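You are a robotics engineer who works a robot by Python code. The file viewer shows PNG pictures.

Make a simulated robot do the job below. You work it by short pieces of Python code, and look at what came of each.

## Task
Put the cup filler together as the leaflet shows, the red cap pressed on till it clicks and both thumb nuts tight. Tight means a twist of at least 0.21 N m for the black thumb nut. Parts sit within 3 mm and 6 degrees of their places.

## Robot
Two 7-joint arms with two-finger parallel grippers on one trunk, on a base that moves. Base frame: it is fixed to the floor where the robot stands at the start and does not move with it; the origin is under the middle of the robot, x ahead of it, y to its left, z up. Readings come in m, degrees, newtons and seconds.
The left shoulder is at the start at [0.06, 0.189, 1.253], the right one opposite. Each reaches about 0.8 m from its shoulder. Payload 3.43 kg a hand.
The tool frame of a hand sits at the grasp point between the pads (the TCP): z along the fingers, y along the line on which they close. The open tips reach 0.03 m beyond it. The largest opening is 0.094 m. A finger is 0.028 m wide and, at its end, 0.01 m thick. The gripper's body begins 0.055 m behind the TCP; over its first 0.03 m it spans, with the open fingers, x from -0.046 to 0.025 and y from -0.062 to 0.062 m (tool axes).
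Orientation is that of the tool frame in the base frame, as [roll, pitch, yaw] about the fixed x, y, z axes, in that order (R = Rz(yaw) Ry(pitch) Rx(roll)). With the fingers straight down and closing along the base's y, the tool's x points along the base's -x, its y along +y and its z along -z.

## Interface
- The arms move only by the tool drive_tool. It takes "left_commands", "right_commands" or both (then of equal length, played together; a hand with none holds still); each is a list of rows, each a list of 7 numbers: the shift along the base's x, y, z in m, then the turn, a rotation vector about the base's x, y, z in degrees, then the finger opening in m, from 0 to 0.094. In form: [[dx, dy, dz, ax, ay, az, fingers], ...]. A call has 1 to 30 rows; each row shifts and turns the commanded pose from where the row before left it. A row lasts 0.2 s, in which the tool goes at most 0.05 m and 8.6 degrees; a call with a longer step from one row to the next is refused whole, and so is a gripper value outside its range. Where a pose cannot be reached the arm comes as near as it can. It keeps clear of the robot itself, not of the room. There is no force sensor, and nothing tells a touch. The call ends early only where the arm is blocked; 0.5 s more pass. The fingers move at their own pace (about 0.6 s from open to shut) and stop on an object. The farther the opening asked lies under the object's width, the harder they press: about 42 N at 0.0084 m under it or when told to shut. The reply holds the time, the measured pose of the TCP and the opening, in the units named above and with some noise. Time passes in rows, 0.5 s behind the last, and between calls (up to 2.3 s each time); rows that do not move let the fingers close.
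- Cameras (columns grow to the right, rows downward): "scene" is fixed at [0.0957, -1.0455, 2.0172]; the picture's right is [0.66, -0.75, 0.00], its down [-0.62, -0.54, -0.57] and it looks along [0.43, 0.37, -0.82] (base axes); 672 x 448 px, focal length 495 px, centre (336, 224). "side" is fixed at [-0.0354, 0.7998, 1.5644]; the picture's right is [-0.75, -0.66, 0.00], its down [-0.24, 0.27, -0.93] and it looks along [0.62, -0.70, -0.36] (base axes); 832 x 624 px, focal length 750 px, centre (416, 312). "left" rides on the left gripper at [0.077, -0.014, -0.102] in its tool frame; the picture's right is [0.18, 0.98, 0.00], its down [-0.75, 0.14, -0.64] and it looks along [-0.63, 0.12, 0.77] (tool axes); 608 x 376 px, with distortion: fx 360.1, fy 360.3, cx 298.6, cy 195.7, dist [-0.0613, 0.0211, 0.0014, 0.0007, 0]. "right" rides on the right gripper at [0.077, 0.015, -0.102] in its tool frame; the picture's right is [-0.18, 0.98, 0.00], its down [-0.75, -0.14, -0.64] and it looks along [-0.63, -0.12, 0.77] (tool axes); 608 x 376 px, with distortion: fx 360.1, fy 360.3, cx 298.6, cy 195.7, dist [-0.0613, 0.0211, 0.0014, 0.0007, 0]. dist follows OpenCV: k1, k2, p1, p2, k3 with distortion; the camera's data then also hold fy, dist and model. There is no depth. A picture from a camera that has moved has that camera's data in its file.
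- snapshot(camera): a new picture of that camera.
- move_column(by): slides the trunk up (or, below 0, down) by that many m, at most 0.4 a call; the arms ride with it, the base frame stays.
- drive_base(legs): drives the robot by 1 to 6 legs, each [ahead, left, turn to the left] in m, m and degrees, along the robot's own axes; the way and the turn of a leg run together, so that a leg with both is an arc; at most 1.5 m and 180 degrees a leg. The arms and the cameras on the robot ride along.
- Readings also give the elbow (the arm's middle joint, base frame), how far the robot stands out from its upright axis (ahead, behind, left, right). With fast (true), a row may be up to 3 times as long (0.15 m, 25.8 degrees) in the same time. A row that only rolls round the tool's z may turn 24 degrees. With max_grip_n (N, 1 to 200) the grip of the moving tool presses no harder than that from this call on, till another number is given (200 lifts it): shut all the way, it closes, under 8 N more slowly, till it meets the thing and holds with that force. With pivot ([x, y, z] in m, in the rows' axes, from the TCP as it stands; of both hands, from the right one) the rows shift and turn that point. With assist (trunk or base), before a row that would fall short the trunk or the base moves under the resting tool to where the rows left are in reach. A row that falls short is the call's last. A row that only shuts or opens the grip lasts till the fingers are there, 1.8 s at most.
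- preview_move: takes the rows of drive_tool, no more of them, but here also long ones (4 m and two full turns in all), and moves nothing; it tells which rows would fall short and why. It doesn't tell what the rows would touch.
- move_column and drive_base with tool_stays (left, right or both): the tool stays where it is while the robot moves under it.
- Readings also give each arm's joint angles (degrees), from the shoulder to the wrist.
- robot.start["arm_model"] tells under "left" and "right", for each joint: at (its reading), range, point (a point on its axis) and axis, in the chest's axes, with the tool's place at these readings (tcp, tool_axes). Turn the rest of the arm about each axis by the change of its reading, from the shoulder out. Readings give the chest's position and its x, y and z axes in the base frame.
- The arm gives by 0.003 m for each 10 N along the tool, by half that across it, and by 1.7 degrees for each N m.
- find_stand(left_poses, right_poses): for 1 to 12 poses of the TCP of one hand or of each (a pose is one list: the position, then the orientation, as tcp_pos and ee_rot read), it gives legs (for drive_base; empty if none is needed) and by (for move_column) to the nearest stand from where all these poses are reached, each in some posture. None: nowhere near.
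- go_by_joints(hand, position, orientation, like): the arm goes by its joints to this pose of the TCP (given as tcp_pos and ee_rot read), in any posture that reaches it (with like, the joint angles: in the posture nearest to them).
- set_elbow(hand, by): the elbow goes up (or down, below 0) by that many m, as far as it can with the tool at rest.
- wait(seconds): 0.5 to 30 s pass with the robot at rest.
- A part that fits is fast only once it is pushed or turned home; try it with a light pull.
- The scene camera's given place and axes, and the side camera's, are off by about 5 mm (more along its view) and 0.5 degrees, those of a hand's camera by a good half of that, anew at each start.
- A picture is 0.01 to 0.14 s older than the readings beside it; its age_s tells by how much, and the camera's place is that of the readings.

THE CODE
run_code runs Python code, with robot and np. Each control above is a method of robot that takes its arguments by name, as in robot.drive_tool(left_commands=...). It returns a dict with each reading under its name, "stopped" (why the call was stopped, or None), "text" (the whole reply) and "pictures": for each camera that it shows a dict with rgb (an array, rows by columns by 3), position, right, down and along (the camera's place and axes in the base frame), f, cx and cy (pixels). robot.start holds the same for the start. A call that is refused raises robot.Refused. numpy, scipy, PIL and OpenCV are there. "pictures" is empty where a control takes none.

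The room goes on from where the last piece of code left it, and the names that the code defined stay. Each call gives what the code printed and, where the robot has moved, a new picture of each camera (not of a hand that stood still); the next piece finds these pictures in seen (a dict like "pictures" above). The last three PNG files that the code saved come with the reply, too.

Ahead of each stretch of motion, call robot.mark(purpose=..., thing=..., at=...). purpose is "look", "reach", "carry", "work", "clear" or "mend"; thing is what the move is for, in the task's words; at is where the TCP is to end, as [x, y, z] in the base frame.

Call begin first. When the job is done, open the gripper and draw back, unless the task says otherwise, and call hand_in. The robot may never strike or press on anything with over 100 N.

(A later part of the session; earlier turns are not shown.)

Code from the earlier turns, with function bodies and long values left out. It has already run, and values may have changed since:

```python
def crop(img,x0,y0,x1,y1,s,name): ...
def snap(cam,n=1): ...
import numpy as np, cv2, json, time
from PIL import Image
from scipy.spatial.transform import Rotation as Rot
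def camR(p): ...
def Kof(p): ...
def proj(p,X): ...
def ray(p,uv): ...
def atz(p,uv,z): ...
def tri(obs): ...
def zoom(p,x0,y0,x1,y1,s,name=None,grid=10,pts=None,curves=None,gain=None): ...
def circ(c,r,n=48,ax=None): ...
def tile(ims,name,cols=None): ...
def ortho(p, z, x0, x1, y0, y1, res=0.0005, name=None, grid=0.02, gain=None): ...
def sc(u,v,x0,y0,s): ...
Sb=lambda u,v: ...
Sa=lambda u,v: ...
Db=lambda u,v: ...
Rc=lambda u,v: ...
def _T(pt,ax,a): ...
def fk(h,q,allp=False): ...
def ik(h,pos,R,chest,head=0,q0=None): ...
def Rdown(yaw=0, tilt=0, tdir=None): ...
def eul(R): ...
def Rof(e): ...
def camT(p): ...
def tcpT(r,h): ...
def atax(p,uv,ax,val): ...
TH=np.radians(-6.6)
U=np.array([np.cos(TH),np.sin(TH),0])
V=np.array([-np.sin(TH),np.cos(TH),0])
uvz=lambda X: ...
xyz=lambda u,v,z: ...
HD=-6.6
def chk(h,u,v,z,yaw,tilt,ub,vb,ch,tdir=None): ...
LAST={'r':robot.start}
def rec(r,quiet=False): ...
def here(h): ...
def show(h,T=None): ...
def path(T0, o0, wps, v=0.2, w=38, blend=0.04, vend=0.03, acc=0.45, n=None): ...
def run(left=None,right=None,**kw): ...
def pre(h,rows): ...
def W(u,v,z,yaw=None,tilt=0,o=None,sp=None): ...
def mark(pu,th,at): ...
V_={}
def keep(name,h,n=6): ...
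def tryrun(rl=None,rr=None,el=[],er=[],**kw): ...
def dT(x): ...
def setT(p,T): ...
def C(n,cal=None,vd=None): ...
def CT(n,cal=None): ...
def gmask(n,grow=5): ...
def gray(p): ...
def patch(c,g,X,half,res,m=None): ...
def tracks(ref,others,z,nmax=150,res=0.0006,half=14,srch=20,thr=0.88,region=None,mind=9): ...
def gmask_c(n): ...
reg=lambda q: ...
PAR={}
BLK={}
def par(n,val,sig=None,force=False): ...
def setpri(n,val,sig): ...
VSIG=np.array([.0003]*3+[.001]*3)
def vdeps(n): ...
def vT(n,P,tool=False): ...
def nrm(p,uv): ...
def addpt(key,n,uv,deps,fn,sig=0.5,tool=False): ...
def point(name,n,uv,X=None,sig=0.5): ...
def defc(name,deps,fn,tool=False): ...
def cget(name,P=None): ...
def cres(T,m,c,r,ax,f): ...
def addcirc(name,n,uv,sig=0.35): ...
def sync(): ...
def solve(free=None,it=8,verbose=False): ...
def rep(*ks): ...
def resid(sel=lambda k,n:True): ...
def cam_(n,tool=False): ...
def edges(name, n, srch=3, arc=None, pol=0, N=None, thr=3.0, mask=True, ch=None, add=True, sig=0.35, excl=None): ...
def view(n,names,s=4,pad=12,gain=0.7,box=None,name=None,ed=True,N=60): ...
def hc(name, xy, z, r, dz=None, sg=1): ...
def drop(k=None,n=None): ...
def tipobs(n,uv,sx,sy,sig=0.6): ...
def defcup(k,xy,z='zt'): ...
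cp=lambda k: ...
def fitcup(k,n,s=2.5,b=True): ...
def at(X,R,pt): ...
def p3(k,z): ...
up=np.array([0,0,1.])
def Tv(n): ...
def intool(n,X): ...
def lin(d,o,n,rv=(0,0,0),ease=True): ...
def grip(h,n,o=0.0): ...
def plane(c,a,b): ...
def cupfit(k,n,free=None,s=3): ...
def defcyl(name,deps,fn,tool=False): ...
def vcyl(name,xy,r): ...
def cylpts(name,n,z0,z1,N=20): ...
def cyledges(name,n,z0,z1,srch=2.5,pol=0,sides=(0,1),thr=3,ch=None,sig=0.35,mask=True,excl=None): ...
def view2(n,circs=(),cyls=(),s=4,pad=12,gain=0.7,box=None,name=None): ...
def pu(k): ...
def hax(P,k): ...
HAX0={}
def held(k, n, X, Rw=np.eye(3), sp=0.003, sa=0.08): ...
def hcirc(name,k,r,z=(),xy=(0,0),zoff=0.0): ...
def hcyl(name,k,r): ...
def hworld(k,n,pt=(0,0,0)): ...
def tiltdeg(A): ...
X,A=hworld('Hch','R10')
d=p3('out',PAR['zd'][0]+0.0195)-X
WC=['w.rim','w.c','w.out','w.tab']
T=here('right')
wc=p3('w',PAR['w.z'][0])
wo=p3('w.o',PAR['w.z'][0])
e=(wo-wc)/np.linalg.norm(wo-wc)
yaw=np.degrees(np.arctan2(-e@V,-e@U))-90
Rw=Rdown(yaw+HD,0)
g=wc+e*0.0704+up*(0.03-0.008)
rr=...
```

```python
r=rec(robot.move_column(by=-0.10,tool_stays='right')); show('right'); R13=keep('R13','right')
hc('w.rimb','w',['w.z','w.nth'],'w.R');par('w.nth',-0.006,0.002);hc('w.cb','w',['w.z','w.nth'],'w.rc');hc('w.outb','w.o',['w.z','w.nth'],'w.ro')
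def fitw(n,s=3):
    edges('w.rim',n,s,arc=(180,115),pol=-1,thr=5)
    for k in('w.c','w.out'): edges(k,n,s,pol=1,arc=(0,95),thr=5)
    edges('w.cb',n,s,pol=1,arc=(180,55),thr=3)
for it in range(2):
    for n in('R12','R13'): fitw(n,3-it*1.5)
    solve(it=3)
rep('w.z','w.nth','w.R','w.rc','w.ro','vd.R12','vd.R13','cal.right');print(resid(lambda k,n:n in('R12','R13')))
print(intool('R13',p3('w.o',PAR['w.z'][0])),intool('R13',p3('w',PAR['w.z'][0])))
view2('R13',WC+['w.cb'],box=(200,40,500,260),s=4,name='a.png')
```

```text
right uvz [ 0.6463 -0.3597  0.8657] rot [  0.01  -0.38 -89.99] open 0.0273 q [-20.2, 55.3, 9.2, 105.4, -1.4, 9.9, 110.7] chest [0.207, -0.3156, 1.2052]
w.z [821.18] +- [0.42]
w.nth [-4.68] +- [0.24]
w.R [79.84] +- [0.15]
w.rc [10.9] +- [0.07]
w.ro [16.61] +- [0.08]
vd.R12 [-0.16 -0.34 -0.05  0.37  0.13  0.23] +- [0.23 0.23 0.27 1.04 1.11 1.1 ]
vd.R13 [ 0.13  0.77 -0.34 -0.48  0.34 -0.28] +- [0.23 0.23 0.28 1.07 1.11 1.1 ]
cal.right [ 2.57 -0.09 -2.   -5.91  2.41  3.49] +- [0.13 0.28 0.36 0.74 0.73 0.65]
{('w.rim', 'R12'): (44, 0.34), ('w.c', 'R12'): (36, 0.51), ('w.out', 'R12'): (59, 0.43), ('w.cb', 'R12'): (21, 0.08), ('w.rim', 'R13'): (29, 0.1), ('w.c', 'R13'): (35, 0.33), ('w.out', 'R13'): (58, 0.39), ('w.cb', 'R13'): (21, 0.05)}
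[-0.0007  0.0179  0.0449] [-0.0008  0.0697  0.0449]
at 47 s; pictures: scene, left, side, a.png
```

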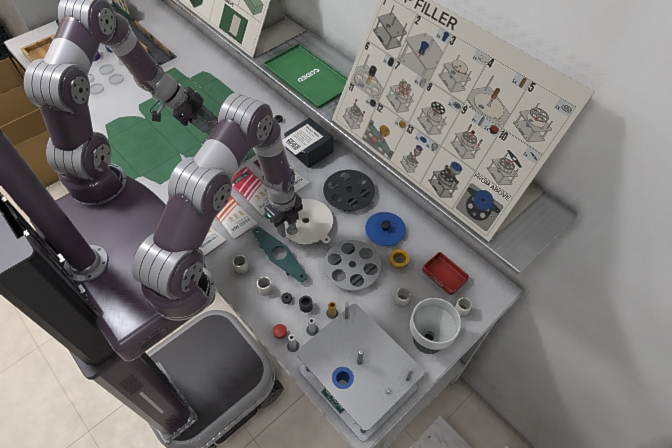

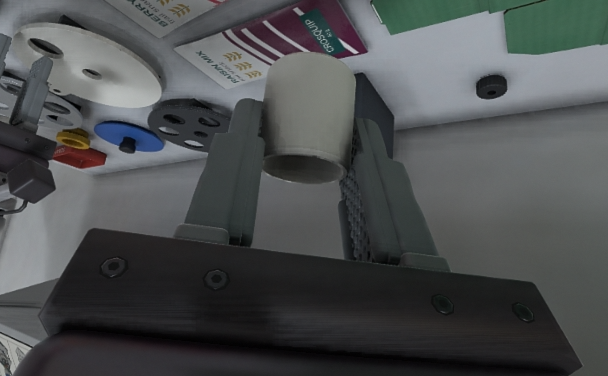

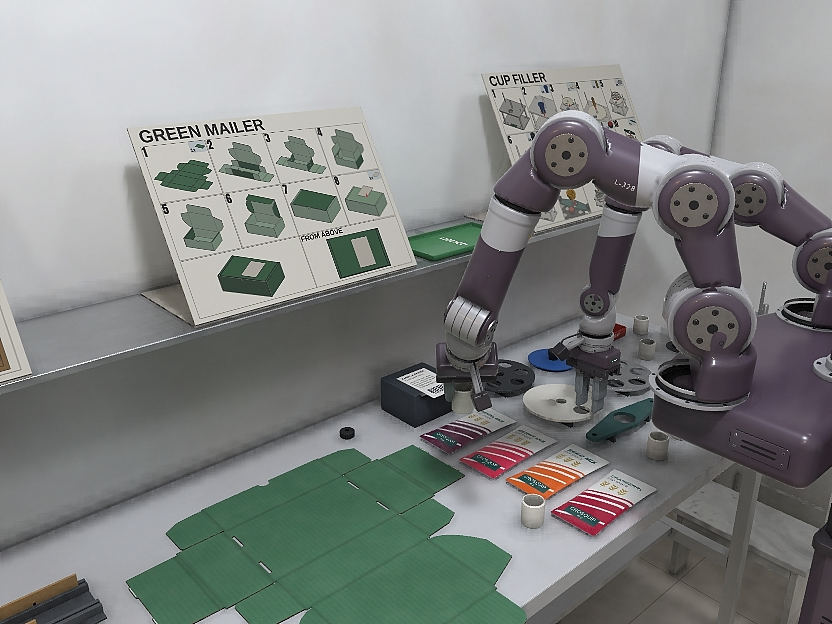

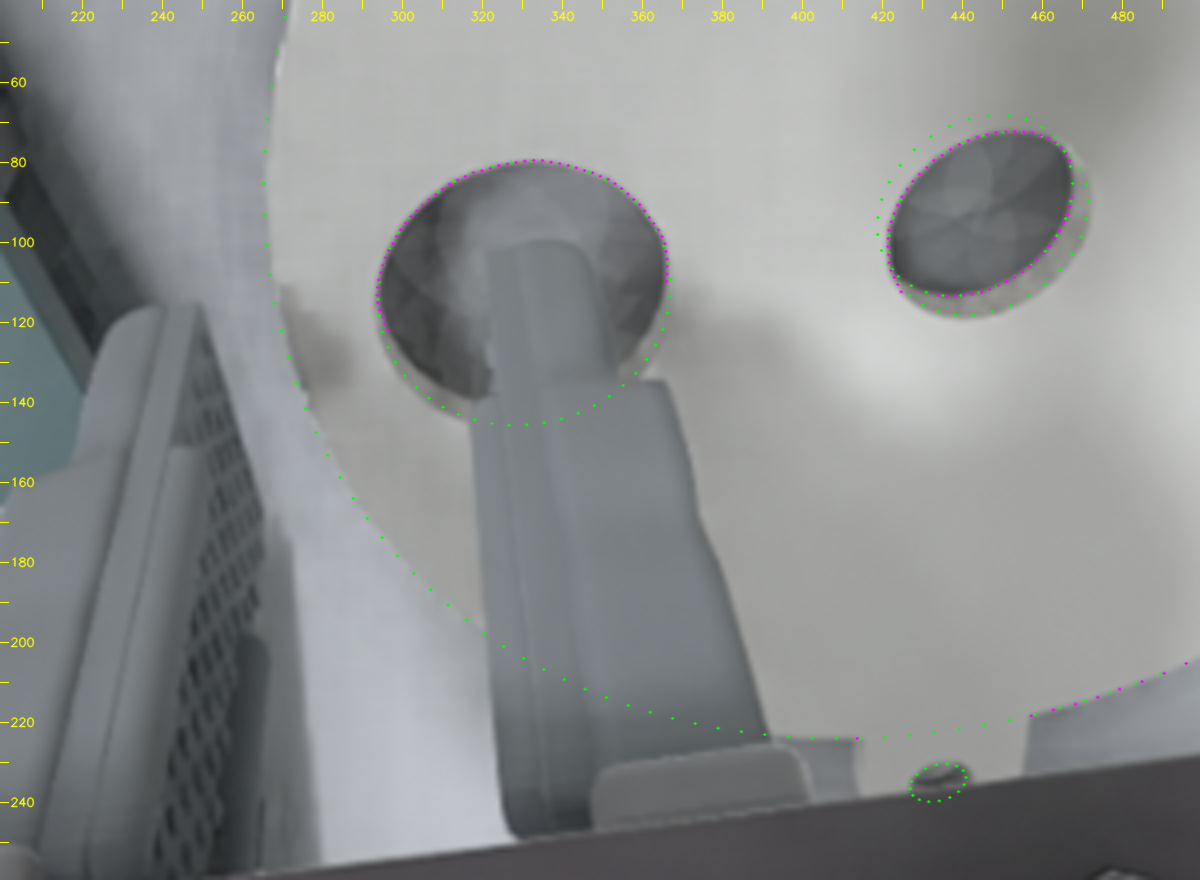

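```python
def fitw(n,s=3):
    edges('w.rim',n,s,arc=(180,115),pol=-1,thr=5)
    for k in('w.c','w.out'): edges(k,n,s,pol=1,arc=(0,72),thr=5)
    edges('w.cb',n,s,pol=1,arc=(180,55),thr=3);edges('w.outb',n,s,pol=1,arc=(180,65),thr=3)
for n in('R12','R13'): fitw(n,1.5)
solve(it=3);rep('w.z','w.nth','w.rc','w.ro');print(resid(lambda k,n:n in('R12','R13')))
q=intool('R13',p3('w.o',PAR['w.z'][0]));print(q)
d=Tv('R13')[:3,:3]@(q-[0,0.0186,0.0228])
run(right=lin(d*[1,1,0]+up*d[2]*0.45,0.027,3,ease=False)+lin(up*d[2]*0.55,0.027,4,ease=False));show('right')
R14=keep('R14','right')
for s in(3,1.5): fitw('R14',s);solve(free=['vd.R14'],it=3)
q=intool('R14',p3('w.o',PAR['w.z'][0]));print(q,resid(lambda k,n:n=='R14'));rep('vd.R14')
if abs(q[0])<0.0015 and 0.021<q[2]<0.0245:
    grip('right',40);R15=keep('R15','right')
```

```text
w.z [821.26] +- [0.42]
w.nth [-4.87] +- [0.23]
w.rc [10.96] +- [0.07]
w.ro [16.72] +- [0.07]
{('w.rim', 'R12'): (44, 0.32), ('w.c', 'R12'): (29, 0.19), ('w.out', 'R12'): (45, 0.18), ('w.cb', 'R12'): (21, 0.07), ('w.rim', 'R13'): (30, 0.11), ('w.c', 'R13'): (29, 0.13), ('w.out', 'R13'): (44, 0.15), ('w.cb', 'R13'): (21, 0.05), ('w.outb', 'R12'): (14, 0.12), ('w.outb', 'R13'): (15, 0.12)}
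[-0.0008  0.0179  0.0448]
right uvz [ 0.6477 -0.3607  0.844 ] rot [  0.04  -0.32 -89.99] open 0.0273 q [-20.0, 58.8, 10.1, 103.0, -1.8, 8.2, 110.7] chest [0.2071, -0.3156, 1.2052]
[0.0008 0.018  0.0225] {('w.rim', 'R14'): (19, 0.15), ('w.c', 'R14'): (32, 0.18), ('w.out', 'R14'): (36, 0.14), ('w.cb', 'R14'): (23, 0.11), ('w.outb', 'R14'): (14, 0.12)}
vd.R14 [-0.64 -0.64  0.23  1.13  0.37  0.01] +- [0.09 0.05 0.14 0.89 1.07 0.96]
grip right 0.0166
at 50 s; pictures: scene, right, side
```

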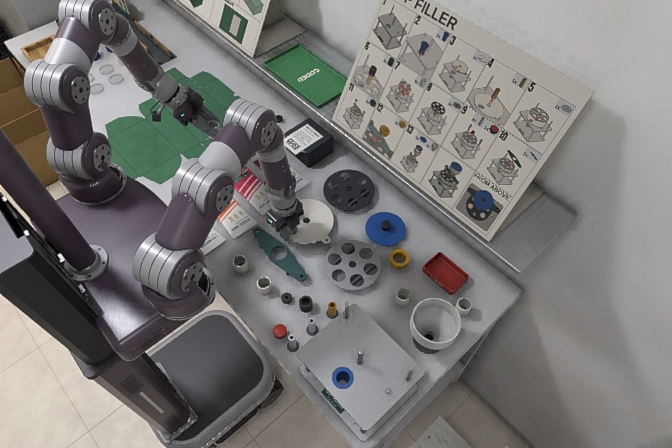

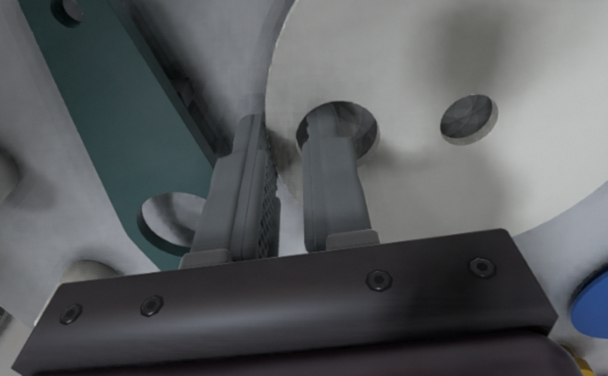

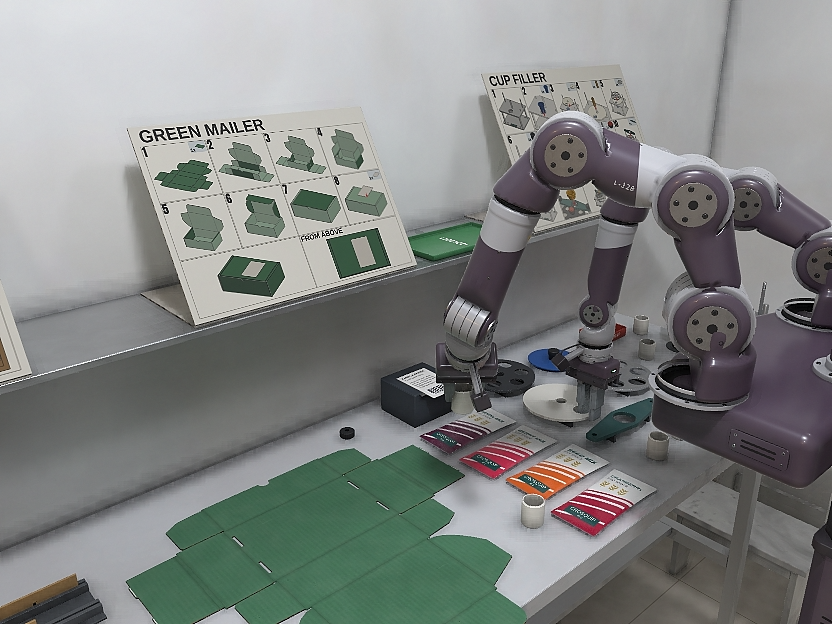

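```python
def hax(P,k):
    v=P[k][3:]; return HAX0[k]@Rot.from_rotvec(v if len(v)==3 else np.r_[v,0]).as_matrix()
def held6(k,n,X,Rw,sp=0.003,sa=0.08):
    T=Tv(n);HAX0[k]=T[:3,:3].T@Rw;par(k,np.r_[intool(n,X),0,0,0],[sp]*3+[sa]*3,force=True)
def axes_from(a,b):
    e=np.r_[(b-a)[:2],0];e/=np.linalg.norm(e);return np.c_[e,np.cross(up,e),up]
Aw=axes_from(PAR['w.o'],PAR['w']); LO=(np.r_[PAR['w.o']-PAR['w'],0]@Aw)[:2]; LT=(np.r_[PAR['w.t']-PAR['w'],0]@Aw)[:2]; print(LO,LT)
held6('Hw','R14',p3('w',PAR['w.z'][0]),Aw)
hcirc('Hw.rim','Hw','w.R');hcirc('Hw.c','Hw','w.rc');hcirc('Hw.cb','Hw','w.rc','w.nth');hcirc('Hw.out','Hw','w.ro',xy=LO);hcirc('Hw.outb','Hw','w.ro','w.nth',xy=LO)
def fitHw(n,excl=None,pol=True):
    drop('Hw')
    for s in(4,2.5,1.5):
        edges('Hw.rim',n,s,arc=[(180,115)],thr=4,excl=excl)
        for k in('Hw.c','Hw.out'): edges(k,n,s,arc=(0,72),thr=4,excl=excl)
        edges('Hw.cb',n,s,arc=(180,55),thr=3,excl=excl);edges('Hw.outb',n,s,arc=(180,65),thr=3,excl=excl)
        solve(free=['Hw'],it=3)
    rep('Hw');print(resid(lambda k,m:k[:2]=='Hw'));X,A=hworld('Hw',n);print('centre',uvz(X),'tilt',tiltdeg(A),'yaw',np.degrees(np.arctan2(A[:,0]@V,A[:,0]@U)))
fitHw('R15')
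mark('carry','white plate onto the shaft and pin',xyz(0.443,-0.796,0.947))
run(right=lin(xyz(0,0,0.03),0,4));show('right');R16=keep('R16','right');fitHw('R16')
HW=['Hw.rim','Hw.c','Hw.cb','Hw.out','Hw.outb']
view2('R16',HW,box=(220,0,608,260),s=3,name='a.png')
```

```text
[-0.0518 -0.    ] [-0.0005 -0.0909]
Hw [ -0.43  70.82  22.09   1.3   -4.44 -13.39] +- [0.13 0.06 0.19 2.72 2.22 1.84]
{('Hw.rim', 'R15'): (20, 0.25), ('Hw.c', 'R15'): (31, 0.18), ('Hw.out', 'R15'): (35, 0.23), ('Hw.cb', 'R15'): (23, 0.1), ('Hw.outb', 'R15'): (14, 0.08)}
centre [ 0.7188 -0.3612  0.8222] tilt [-0.29 -0.01] yaw -0.7615471327127614
right uvz [ 0.6458 -0.3608  0.8715] rot [ -0.12  -0.4  -89.92] open 0.0165 q [-20.0, 53.9, 9.7, 106.2, -1.3, 10.4, 110.3] chest [0.207, -0.3156, 1.2052]
Hw [ -0.37  70.85  22.14  -0.7   -3.24 -13.92] +- [0.14 0.06 0.19 2.76 2.04 1.86]
{('Hw.rim', 'R16'): (21, 0.13), ('Hw.c', 'R16'): (22, 0.23), ('Hw.out', 'R16'): (35, 0.52), ('Hw.cb', 'R16'): (23, 0.12), ('Hw.outb', 'R16'): (14, 0.15)}
centre [ 0.7166 -0.3612  0.8492] tilt [-0.09  0.14] yaw -0.7038843853463896
at 51 s; pictures: scene, right, side, a.png
```

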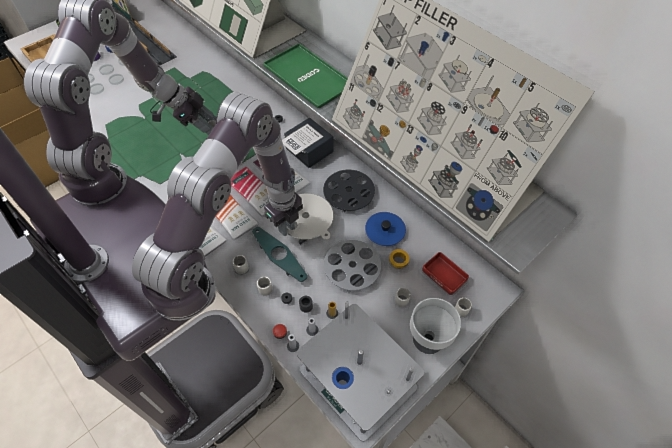

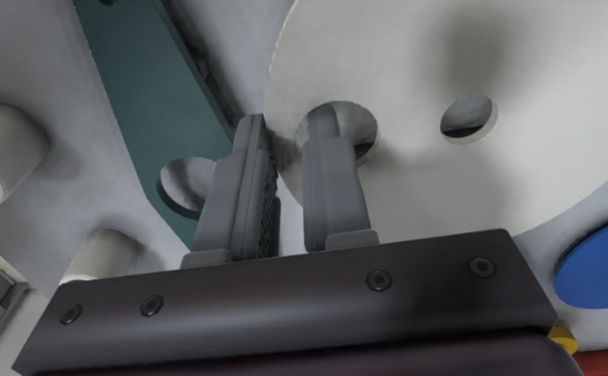

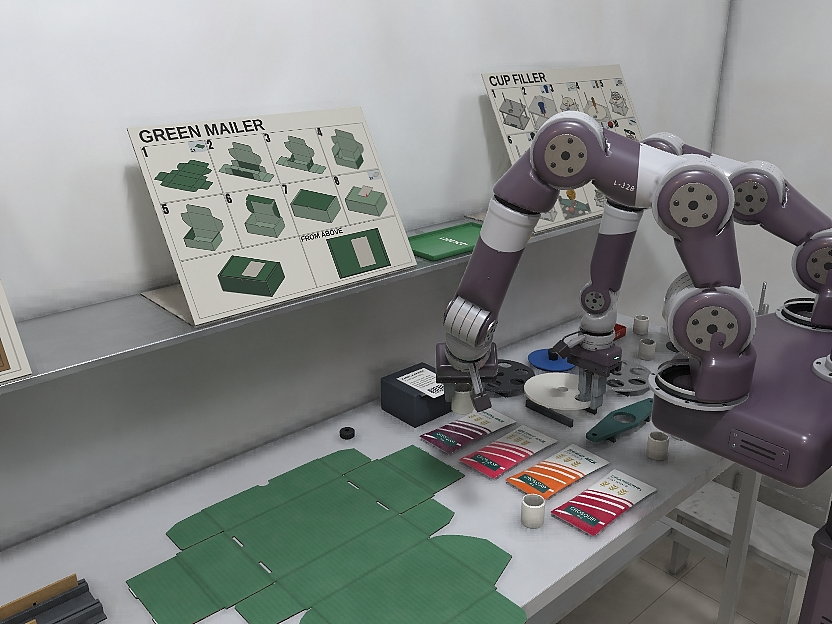

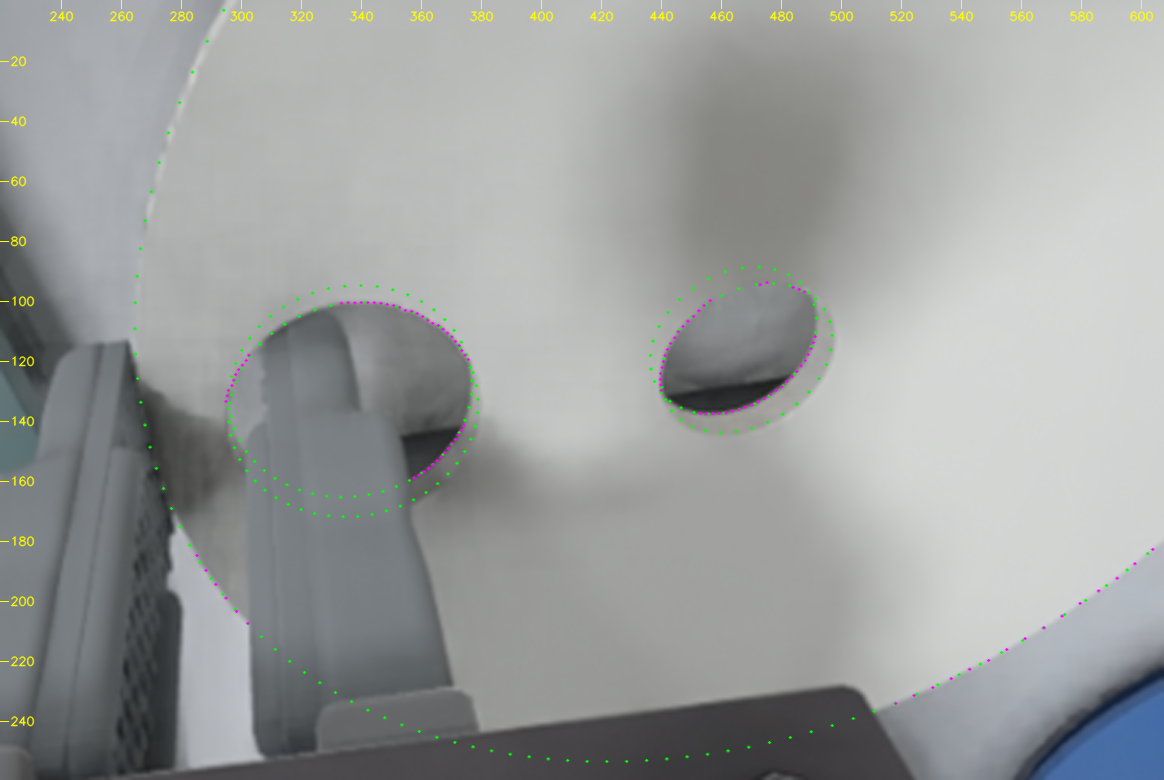

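```python
def addpri(key,deps,fn,sig): BLK[(key,'-')]=(list(deps),lambda P:np.atleast_1d(fn(P))/sig,1e-9)
par('fa',TH,0.05);par('pcr',0.052,0.001);par('pv',0.1,0.002);par('pu',0.052,0.002);par('pinv',0.091,0.002)
R2d=lambda a:np.array([[np.cos(a),-np.sin(a)],[np.sin(a),np.cos(a)]])
for k,f in (('out',lambda P:[-P['pcr'][0],0]),('pL',lambda P:[P['pu'][0],P['pv'][0]]),('pR',lambda P:[P['pu'][0],-P['pv'][0]]),('pin',lambda P:[0,-P['pinv'][0]])):
    addpri('fr.'+k,[k,'sh','fa','pcr','pu','pv','pinv'],lambda P,k=k,f=f:P[k]-P['sh']-R2d(P['fa'][0])@f(P),5e-5)
addpri('w.dims',['w','w.o','w.t','pcr','pinv'],lambda P:[np.linalg.norm(P['w']-P['w.o'])-P['pcr'][0],np.linalg.norm(P['w']-P['w.t'])-P['pinv'][0]],5e-5)
edges('pin.b','R8',2,arc=(0,80),pol=1,N=24)
solve(it=4);rep('pcr','pu','pv','pinv','zd','fa');print(np.degrees(PAR['fa']),[(k,pu(k)) for k in('out','sh','pL','pR','pin')])
def Rz(a): return Rot.from_euler('z',a).as_matrix()
def toolfor(k,Xw,Aw,pt=(0,0,0),keepz=None):
    # tool pose that puts point pt of held part k at Xw with part axes Aw
    A=hax(PAR,k);R=Aw@A.T;return Xw-R@(PAR[k][:3]+A@np.asarray(pt,float)),R
ZD=PAR['zd'][0];FA=PAR['fa'][0]
pf,Rf=toolfor('Hw',p3('sh',ZD+0.005+0.021),Rz(FA))
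T=Tv('R16')
rr=path(T,0,[(xyz(0.60,-0.42,1.02),None,0),(xyz(0.48,-0.62,1.05),Rf,0),(np.r_[pf[:2],1.047],Rf,0,0.15),(pf,Rf,0,0.06)],v=0.2,blend=[0.08,0.08,0.014],vend=0.02)
print(len(rr))
if tryrun(None,rr):
    R17=keep('R17','right');fitHw('R17',excl=lambda a:440<a[0]<540 and a[1]>110)
    view2('R17',HW+['sh.t','pL.t','pL.b','out.t'],[('sh.c',0.945,0.975),('pL.c',0.92,0.99)],box=(120,0,608,260),s=3,name='a.png')
```

```text
pcr [51.85] +- [0.1]
pu [51.86] +- [0.23]
pv [99.8] +- [0.49]
pinv [90.83] +- [0.28]
zd [917.6] +- [0.46]
fa [-115.51] +- [2.4]
[-6.6184] [('out', array([ 0.4599, -0.7951])), ('sh', array([ 0.5118, -0.7952])), ('pL', array([ 0.5637, -0.6954])), ('pR', array([ 0.5636, -0.895 ])), ('pin', array([ 0.5118, -0.886 ]))]
25
right uvz [ 0.4416 -0.7946  0.9684] rot [ -0.02   0.03 -89.34] open 0.0164 q [64.5, 33.2, 11.9, 115.7, 0.3, 19.1, 23.6] chest [0.2062, -0.3179, 1.1985]
Hw [-0.2  70.95 22.07  5.34 -3.42 -6.42] +- [0.16 0.05 0.24 3.79 2.33 1.99]
{('Hw.rim', 'R17'): (15, 0.3), ('Hw.c', 'R17'): (21, 0.12), ('Hw.out', 'R17'): (34, 0.12), ('Hw.outb', 'R17'): (13, 0.62)}
centre [ 0.5125 -0.794   0.9463] tilt [-0.19 -0.63] yaw 0.301045749760123
at 57 s; pictures: scene, right, side, a.png
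```

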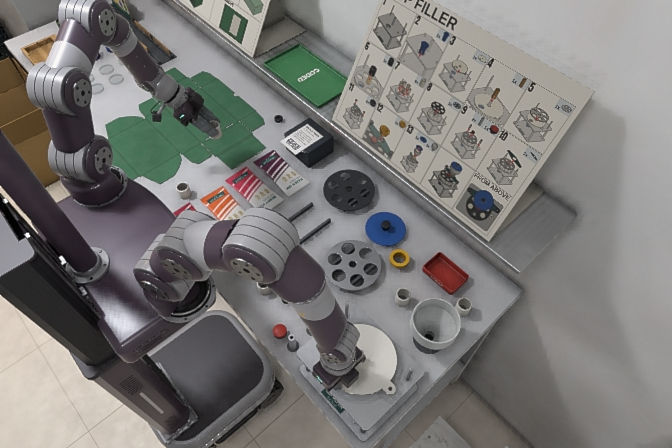

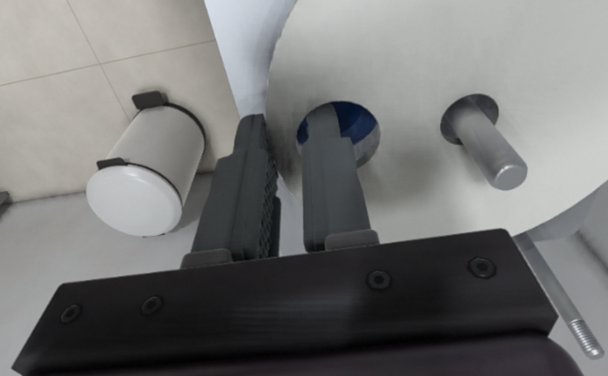

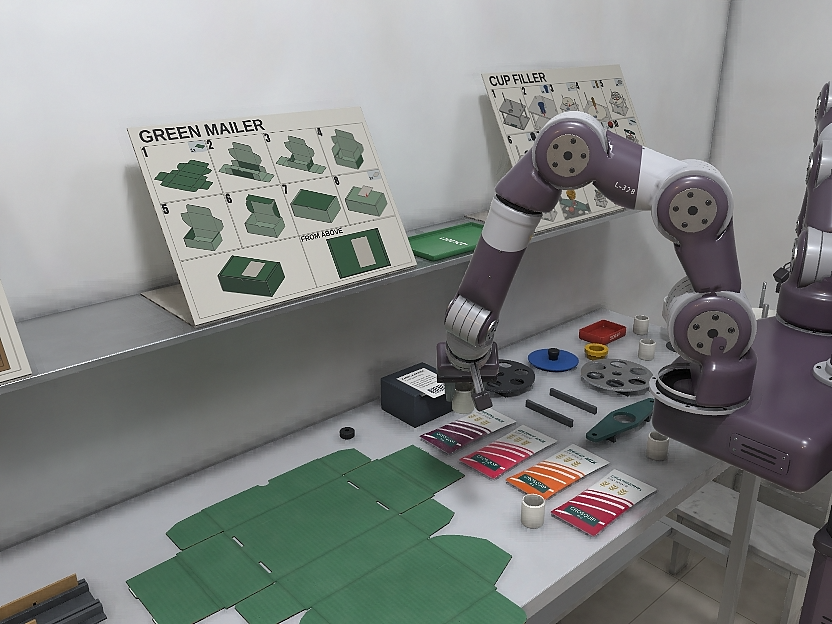

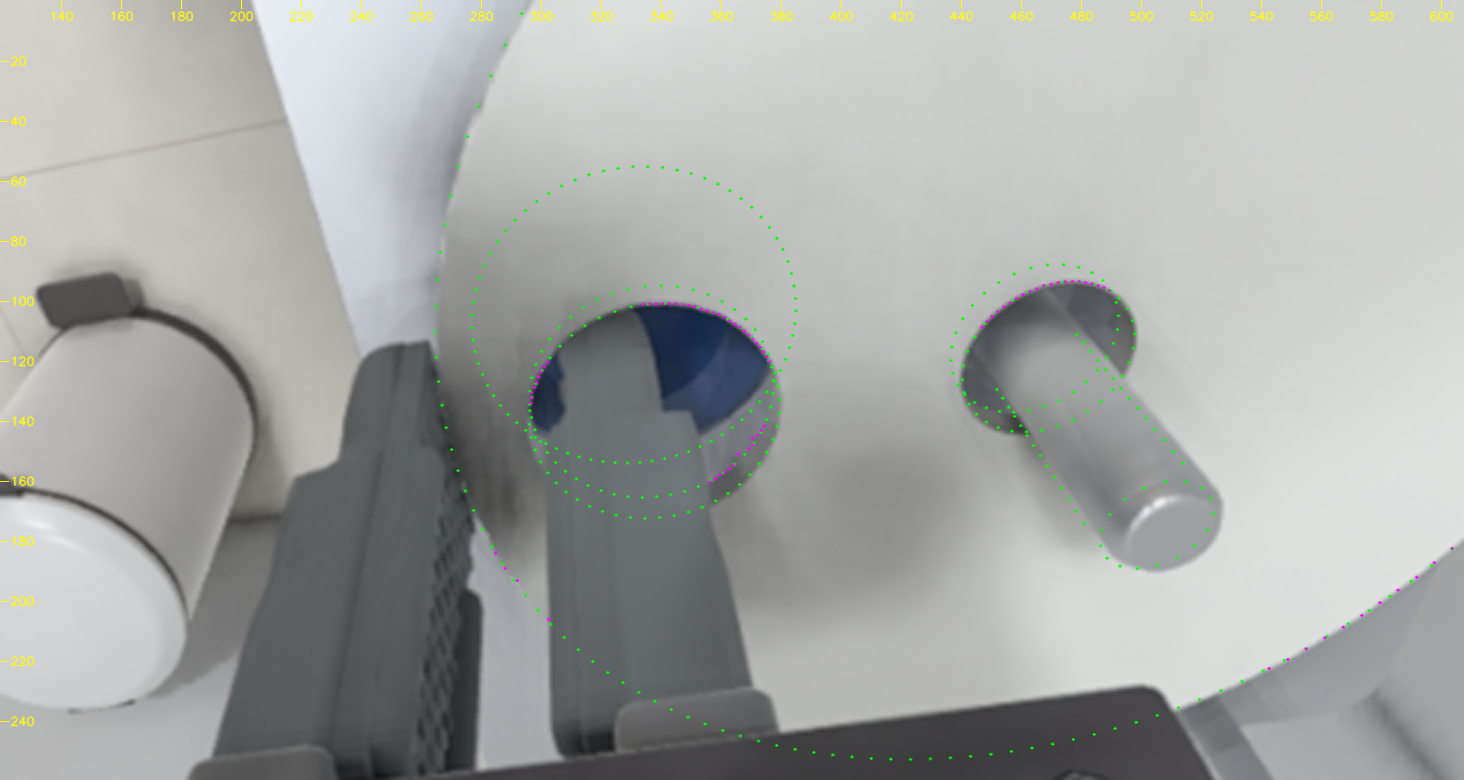

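```python
par('sh.rt',0.005,0.001);hc('sh.t','sh',['zd','sh.h'],'sh.rt');PAR['sh.h'][0]=0.064
par('post.rt',0.003,0.001);hc('pL.t','pL',['zd','post.h'],'post.rt');hc('pR.t','pR',['zd','post.h'],'post.rt')
drop('Hw')
for n in('R15','R16','R17'):
    ex=(lambda a:445<a[0]<540 and a[1]>120) if n=='R17' else None
    edges('Hw.rim',n,1.5,arc=[(180,115)],thr=4,excl=ex)
    for k in('Hw.c','Hw.out'): edges(k,n,1.5,arc=(0,72),thr=6,excl=ex)
    if n!='R17': edges('Hw.cb',n,1.5,arc=(180,55),thr=3);edges('Hw.outb',n,1.5,arc=(180,65),thr=3)
for s in(4,2):
    cyledges('sh.c','R17',0.95,0.977,s,pol=1);edges('sh.t','R17',s,arc=(180,70),pol=1)
    cyledges('pR.c','R17',0.95,0.98,s,mask=False,excl=lambda a:not(a[1]>240 and a[0]>515+(a[1]-240)*0.62))
    edges('sh.t','R8',2,arc=(180,70),pol=1,N=24);edges('sh.t','S0',1,pol=-1,sig=1)
    solve(it=3)
rep('Hw','vd.R17','sh.h','sh.r','sh.rt','zd','cal.right');print(resid(lambda k,n:n=='R17'))
X,A=hworld('Hw','R17');print('centre err',uvz(X-p3('sh',PAR['zd'][0]+0.005)),'tilt',tiltdeg(A),'yaw err',np.degrees(np.arctan2(A[1,0],A[0,0])-PAR['fa'][0]))
print('tab err',uvz(hworld('Hw','R17',(0,-PAR['pinv'][0],0))[0]-p3('pin',PAR['zd'][0]+0.005)))
a=view2('R17',['Hw.c','sh.t'],[('sh.c',0.945,0.975)],box=(430,80,550,200),s=5);b=view2('R17',['pR.t'],[('pR.c',0.93,0.99)],box=(500,220,608,370),s=4)
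S3=keep('S3','scene',4);c=view2('S3',['pin.b','pin.t'],box=(370,370,410,410),s=12)
tile([a,b,c],'a.png')
```

```text
Hw [ -0.59  70.82  22.15  -0.29  -2.22 -13.21] +- [0.22 0.1  0.39 2.41 1.74 1.45]
vd.R17 [-0.36 -0.27  0.03  0.04 -0.02  0.3 ] +- [0.35 0.29 0.4  1.18 1.19 1.12]
sh.h [65.48] +- [0.68]
sh.r [5.93] +- [0.05]
sh.rt [4.92] +- [0.17]
zd [917.84] +- [0.45]
cal.right [ 2.57 -0.05 -1.78 -6.08  2.4   3.41] +- [0.13 0.27 0.33 0.71 0.69 0.62]
{('Hw.rim', 'R17'): (16, 0.45), ('Hw.c', 'R17'): (32, 0.43), ('Hw.out', 'R17'): (34, 0.21), ('sh.c', 'R17'): (28, 0.2), ('sh.t', 'R17'): (17, 0.06), ('pR.c', 'R17'): (28, 0.04)}
centre err [0.0003 0.     0.0233] tilt [-0.13 -0.31] yaw err -0.08745445669118673
tab err [0.0002 0.     0.0228]
at 57 s; pictures: a.png
```

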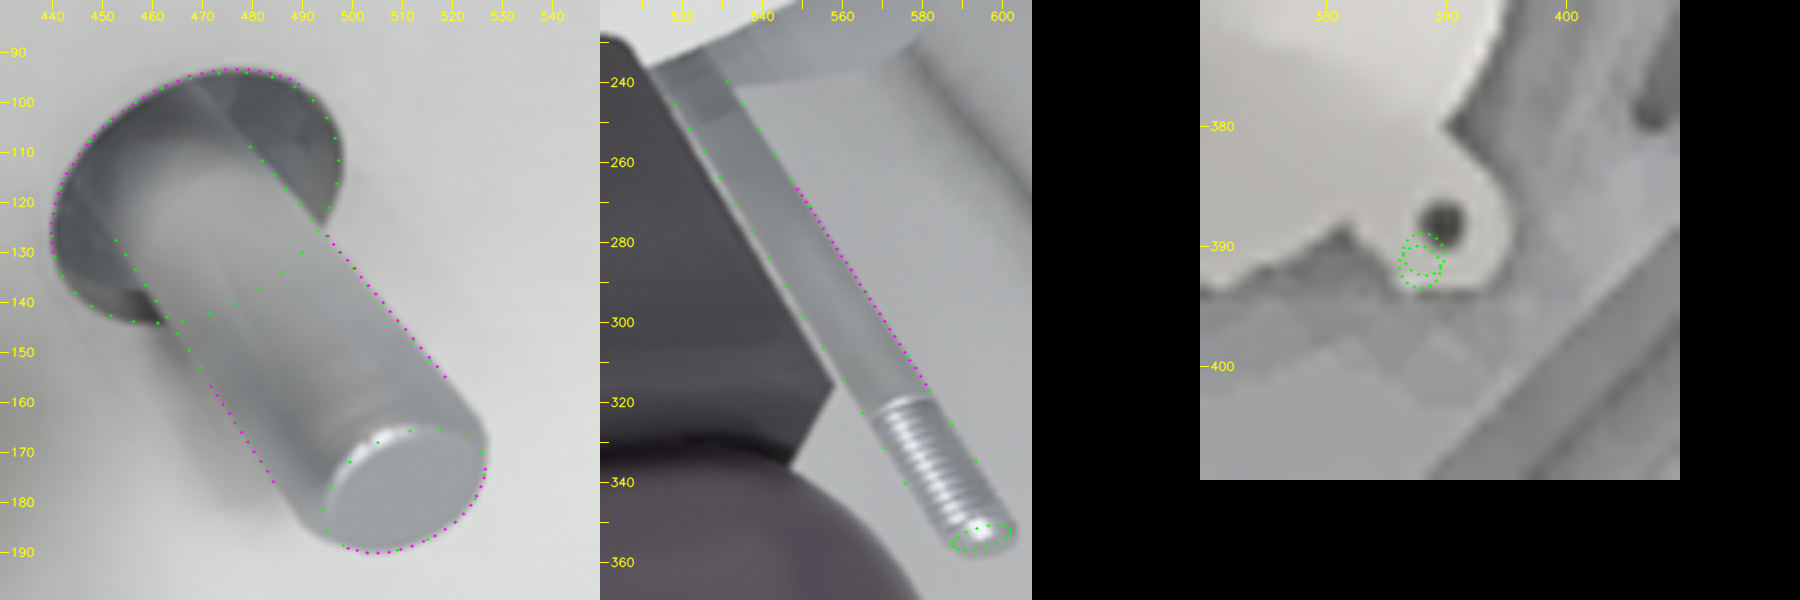

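```python
run(right=lin(xyz(-0.0003,0,-0.0195),0,6));show('right');R18=keep('R18','right')
def fitframe(n,z0=0.945,s=3):
    for s in(s,1.5):
        cyledges('sh.c',n,z0,0.977,s,pol=1);edges('sh.t',n,s,arc=(180,70),pol=1)
        solve(free=['vd.'+n],it=3)
    print(resid(lambda k,m:m==n));rep('vd.'+n)
fitframe('R18',0.935)
X,A=hworld('Hw','R18');print('centre err',uvz(X-p3('sh',PAR['zd'][0]+0.005)),'tilt',tiltdeg(A),'yaw err',np.degrees(np.arctan2(A[1,0],A[0,0])-PAR['fa'][0]))
S4=keep('S4','scene',4)
a=view2('R18',HW+['sh.t'],[('sh.c',0.925,0.975)],box=(240,60,608,260),s=3);c=view2('S4',['pin.b','pin.t'],box=(370,370,410,410),s=12)
tile([a,c],'a.png')
```

```text
right uvz [ 0.4429 -0.7957  0.9483] rot [  0.09  -0.03 -89.45] open 0.0164 q [64.5, 35.9, 13.3, 114.6, 0.4, 16.2, 23.6] chest [0.2062, -0.3179, 1.1985]
{('sh.c', 'R18'): (47, 0.37)}
vd.R18 [-0.15 -0.68 -0.   -0.09  0.02  0.09] +- [0.31 0.22 0.4  1.18 1.19 1.19]
centre err [ 0.0012 -0.001   0.0035] tilt [-0.25 -0.25] yaw err -0.18880063128109215
at 58 s; pictures: scene, right, side
```

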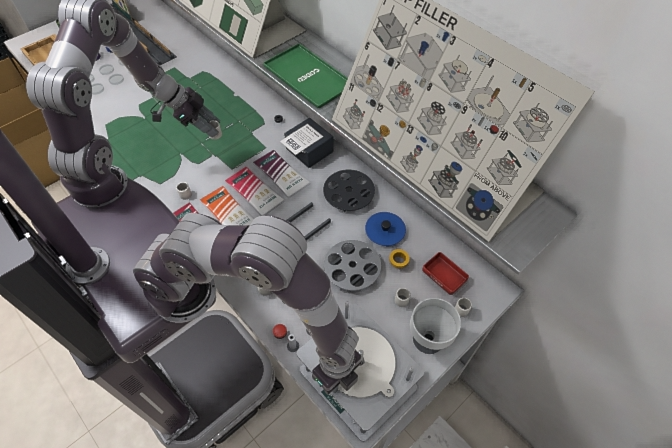

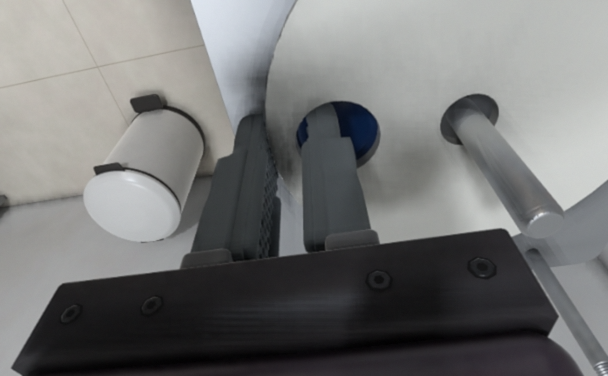

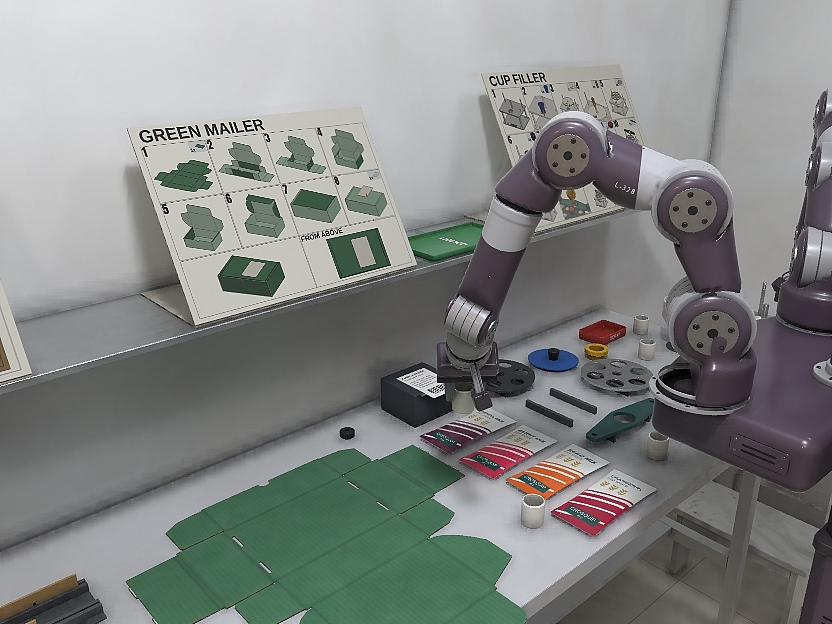

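```python
edges('sh.t','R18',3,arc=(180,70),mask=False,thr=1.5);solve(free=['vd.R18'])
X,A=hworld('Hw','R18');print('centre err',uvz(X-p3('sh',PAR['zd'][0]+0.005)),resid(lambda k,m:m=='R18'))
a=view2('R18',HW+['sh.t'],[('sh.c',0.925,0.975)],box=(240,60,608,260),s=3);c=zoom(S4,370,370,410,410,12,None,gain='auto')
tile([a,c],'b.png')
```

```text
centre err [ 0.0012 -0.001   0.0035] {('sh.c', 'R18'): (47, 0.37)}
at 58 s; pictures: none, as the robot has not moved
```

```python
import os
print(os.getcwd(), [(f,os.path.getsize(f),os.path.getmtime(f)) for f in os.listdir('.') if f.endswith('.png')])
print(a.shape,c.shape,Image.open('b.png').size)
```

```text
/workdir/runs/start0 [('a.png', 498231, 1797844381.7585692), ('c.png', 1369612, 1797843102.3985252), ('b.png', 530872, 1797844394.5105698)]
(600, 1104, 3) (480, 480, 3) (2208, 600)
at 58 s; pictures: none, as the robot has not moved
```

View /workdir/runs/start0/b.png

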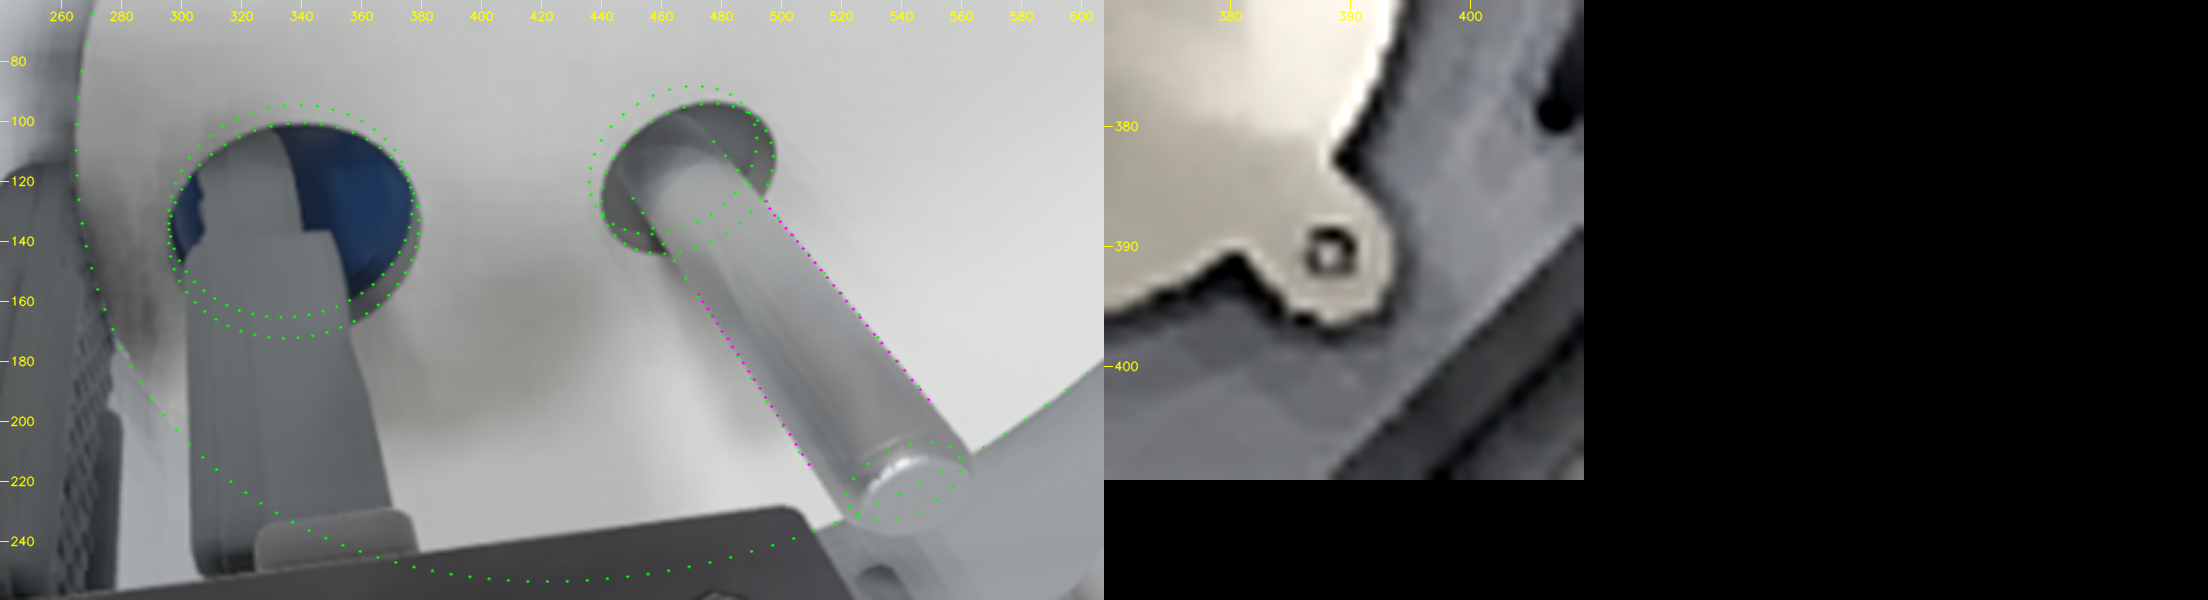

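```python
def tile(ims,name,cols=None):
    cols=cols or len(ims); rows=[ims[i:i+cols] for i in range(0,len(ims),cols)]
    W_=max(sum(i.shape[1] for i in r) for r in rows);H_=sum(max(i.shape[0] for i in r) for r in rows);o=np.zeros((H_,W_,3),np.uint8);y=0
    for r in rows:
        x=0
        for i in r: o[y:y+i.shape[0],x:x+i.shape[1]]=i;x+=i.shape[1]
        y+=max(i.shape[0] for i in r)
    if max(o.shape)>1900: o=cv2.resize(o,None,fx=1900/max(o.shape),fy=1900/max(o.shape),interpolation=cv2.INTER_AREA)
    Image.fromarray(o).save(name)
setpri('vd.R18',np.zeros(6),[0.002]*3+[0.0012]*3)
addpt('shtop','R18',(545.3,225),['sh','zd','sh.h'],lambda P:np.r_[P['sh'],P['zd'][0]+P['sh.h'][0]],0.5);solve(free=['vd.R18'])
edges('sh.t','R18',2,arc=(180,70),mask=False,thr=1.5);BLK.pop(('shtop','R18'));cyledges('sh.c','R18',0.935,0.977,2,pol=1);cyledges('pR.c','R18',0.93,0.98,3,mask=False,excl=lambda a:not(a[1]>270 and a[0]>515+(a[1]-240)*0.62));solve(free=['vd.R18']);rep('vd.R18')
X,A=hworld('Hw','R18');print('centre err',uvz(X-p3('sh',PAR['zd'][0]+0.005)),resid(lambda k,m:m=='R18'))
print(LAST['r']['right_tcp_pos'],V_['R18']['T'][:3,3])
hcirc('Hw.tab','Hw','w.rt',xy=(0,-0.0908))
view2('R18',['Hw.c','Hw.tab','sh.t','sh.b','pin.t'],[('sh.c',0.925,0.975),('pR.c',0.92,0.99)],box=(420,70,608,300),s=4,name='a.png')
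```

```text
vd.R18 [ 1.08 -1.6   0.99 -0.11  0.1  -0.72] +- [0.61 0.42 0.51 1.15 1.18 0.74]
centre err [0.0003 0.0003 0.0025] {('sh.c', 'R18'): (51, 0.14), ('sh.t', 'R18'): (16, 0.19), ('pR.c', 'R18'): (27, 0.07)}
[0.3484, -0.8408, 0.9491] [ 0.3485 -0.8413  0.9483]
at 58 s; pictures: a.png
```

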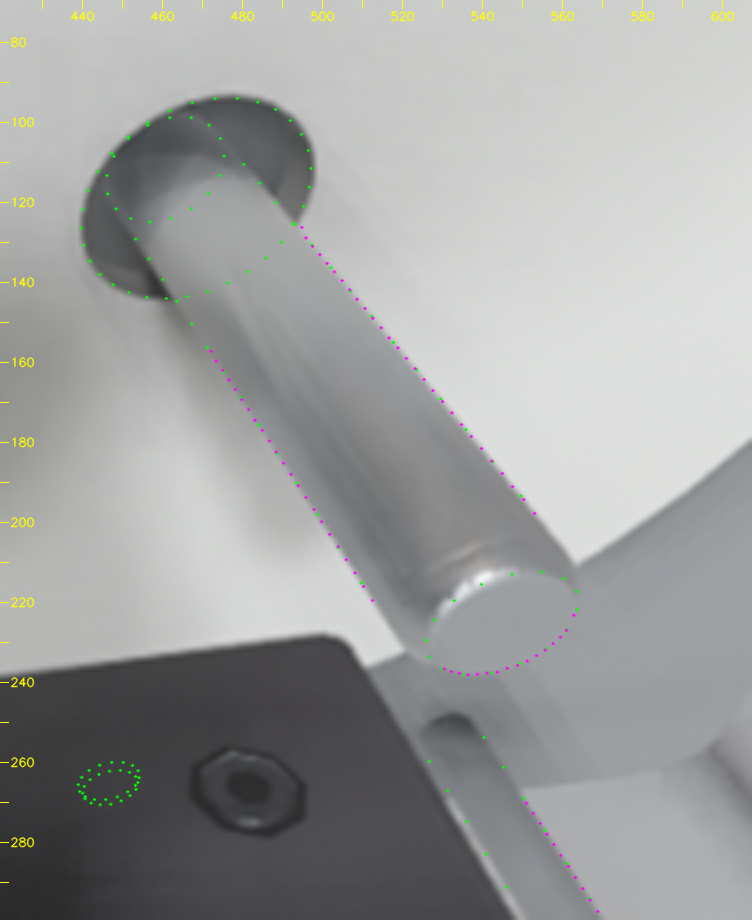

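```python
VSIG[:]=[8e-4]*3+[1.2e-3]*3
for k in PAR:
    if k.startswith('vd.') and k not in('vd.R8','vd.L9'): setpri(k,np.zeros(6),VSIG)
edges('pR.b','R18',3,arc=(0,75),pol=1,mask=False,N=40)
solve(it=3);rep('vd.R18','vd.R17','sh.h','zd','zt','cal.right')
X,A=hworld('Hw','R18');print('centre err',uvz(X-p3('sh',PAR['zd'][0]+0.005)))
ZD=PAR['zd'][0];ZT=PAR['zt'][0]
print('deck corners',[np.round(uvz(atz(cam_('S0'),Sa(*q),ZD)),3) for q in [(215,565),(632,1030),(992,682)]],[np.round(uvz(atz(cam_('R7'),q,ZD)),3) for q in [(40,218),(151,215),(67,239.5)]])
for k in('p.brass','p.spacer','p.sl1','p.sl2'): print(k,uvz(PAR[k]))
par('br',PAR['p.brass'][:2],0.01);par('br.z',0.851,0.004);par('br.ro',0.010,0.002);par('br.ri',0.0065,0.002)
hc('br.to','br','br.z','br.ro');hc('br.ti','br','br.z','br.ri');vcyl('br.c','br','br.ro')
mark('clear','white plate',here('right')[:3,3]+up*0.04)
run(right=[[0,0,0,0,0,0,0.0255]]*2);R19=keep('R19','right')
```

```text
vd.R18 [ 0.29 -0.99  0.4   0.05 -0.07 -0.28] +- [0.55 0.45 0.5  1.11 1.15 0.95]
vd.R17 [-1.06  0.26 -0.42 -0.01 -0.04  0.51] +- [0.53 0.44 0.56 1.18 1.19 0.96]
sh.h [67.03] +- [0.38]
zd [917.51] +- [0.58]
zt [800.64] +- [0.55]
cal.right [ 2.59 -0.11 -1.68 -5.74  2.29  3.38] +- [0.14 0.29 0.44 0.82 0.79 0.66]
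centre err [ 0.0008 -0.0005  0.0032]
deck corners [array([ 0.417, -0.683,  0.918]), array([ 0.418, -0.91 ,  0.918]), array([ 0.603, -0.913,  0.918])] [array([ 0.42 , -0.67 ,  0.918]), array([ 0.608, -0.664,  0.918]), array([ 0.42 , -0.897,  0.918])]
p.brass [ 0.5819 -0.6249  0.8512]
p.spacer [ 0.5424 -0.5643  0.8326]
p.sl1 [ 0.5114 -0.6239  0.8579]
p.sl2 [ 0.447  -0.625   0.8588]
at 59 s; pictures: scene, right, side
```

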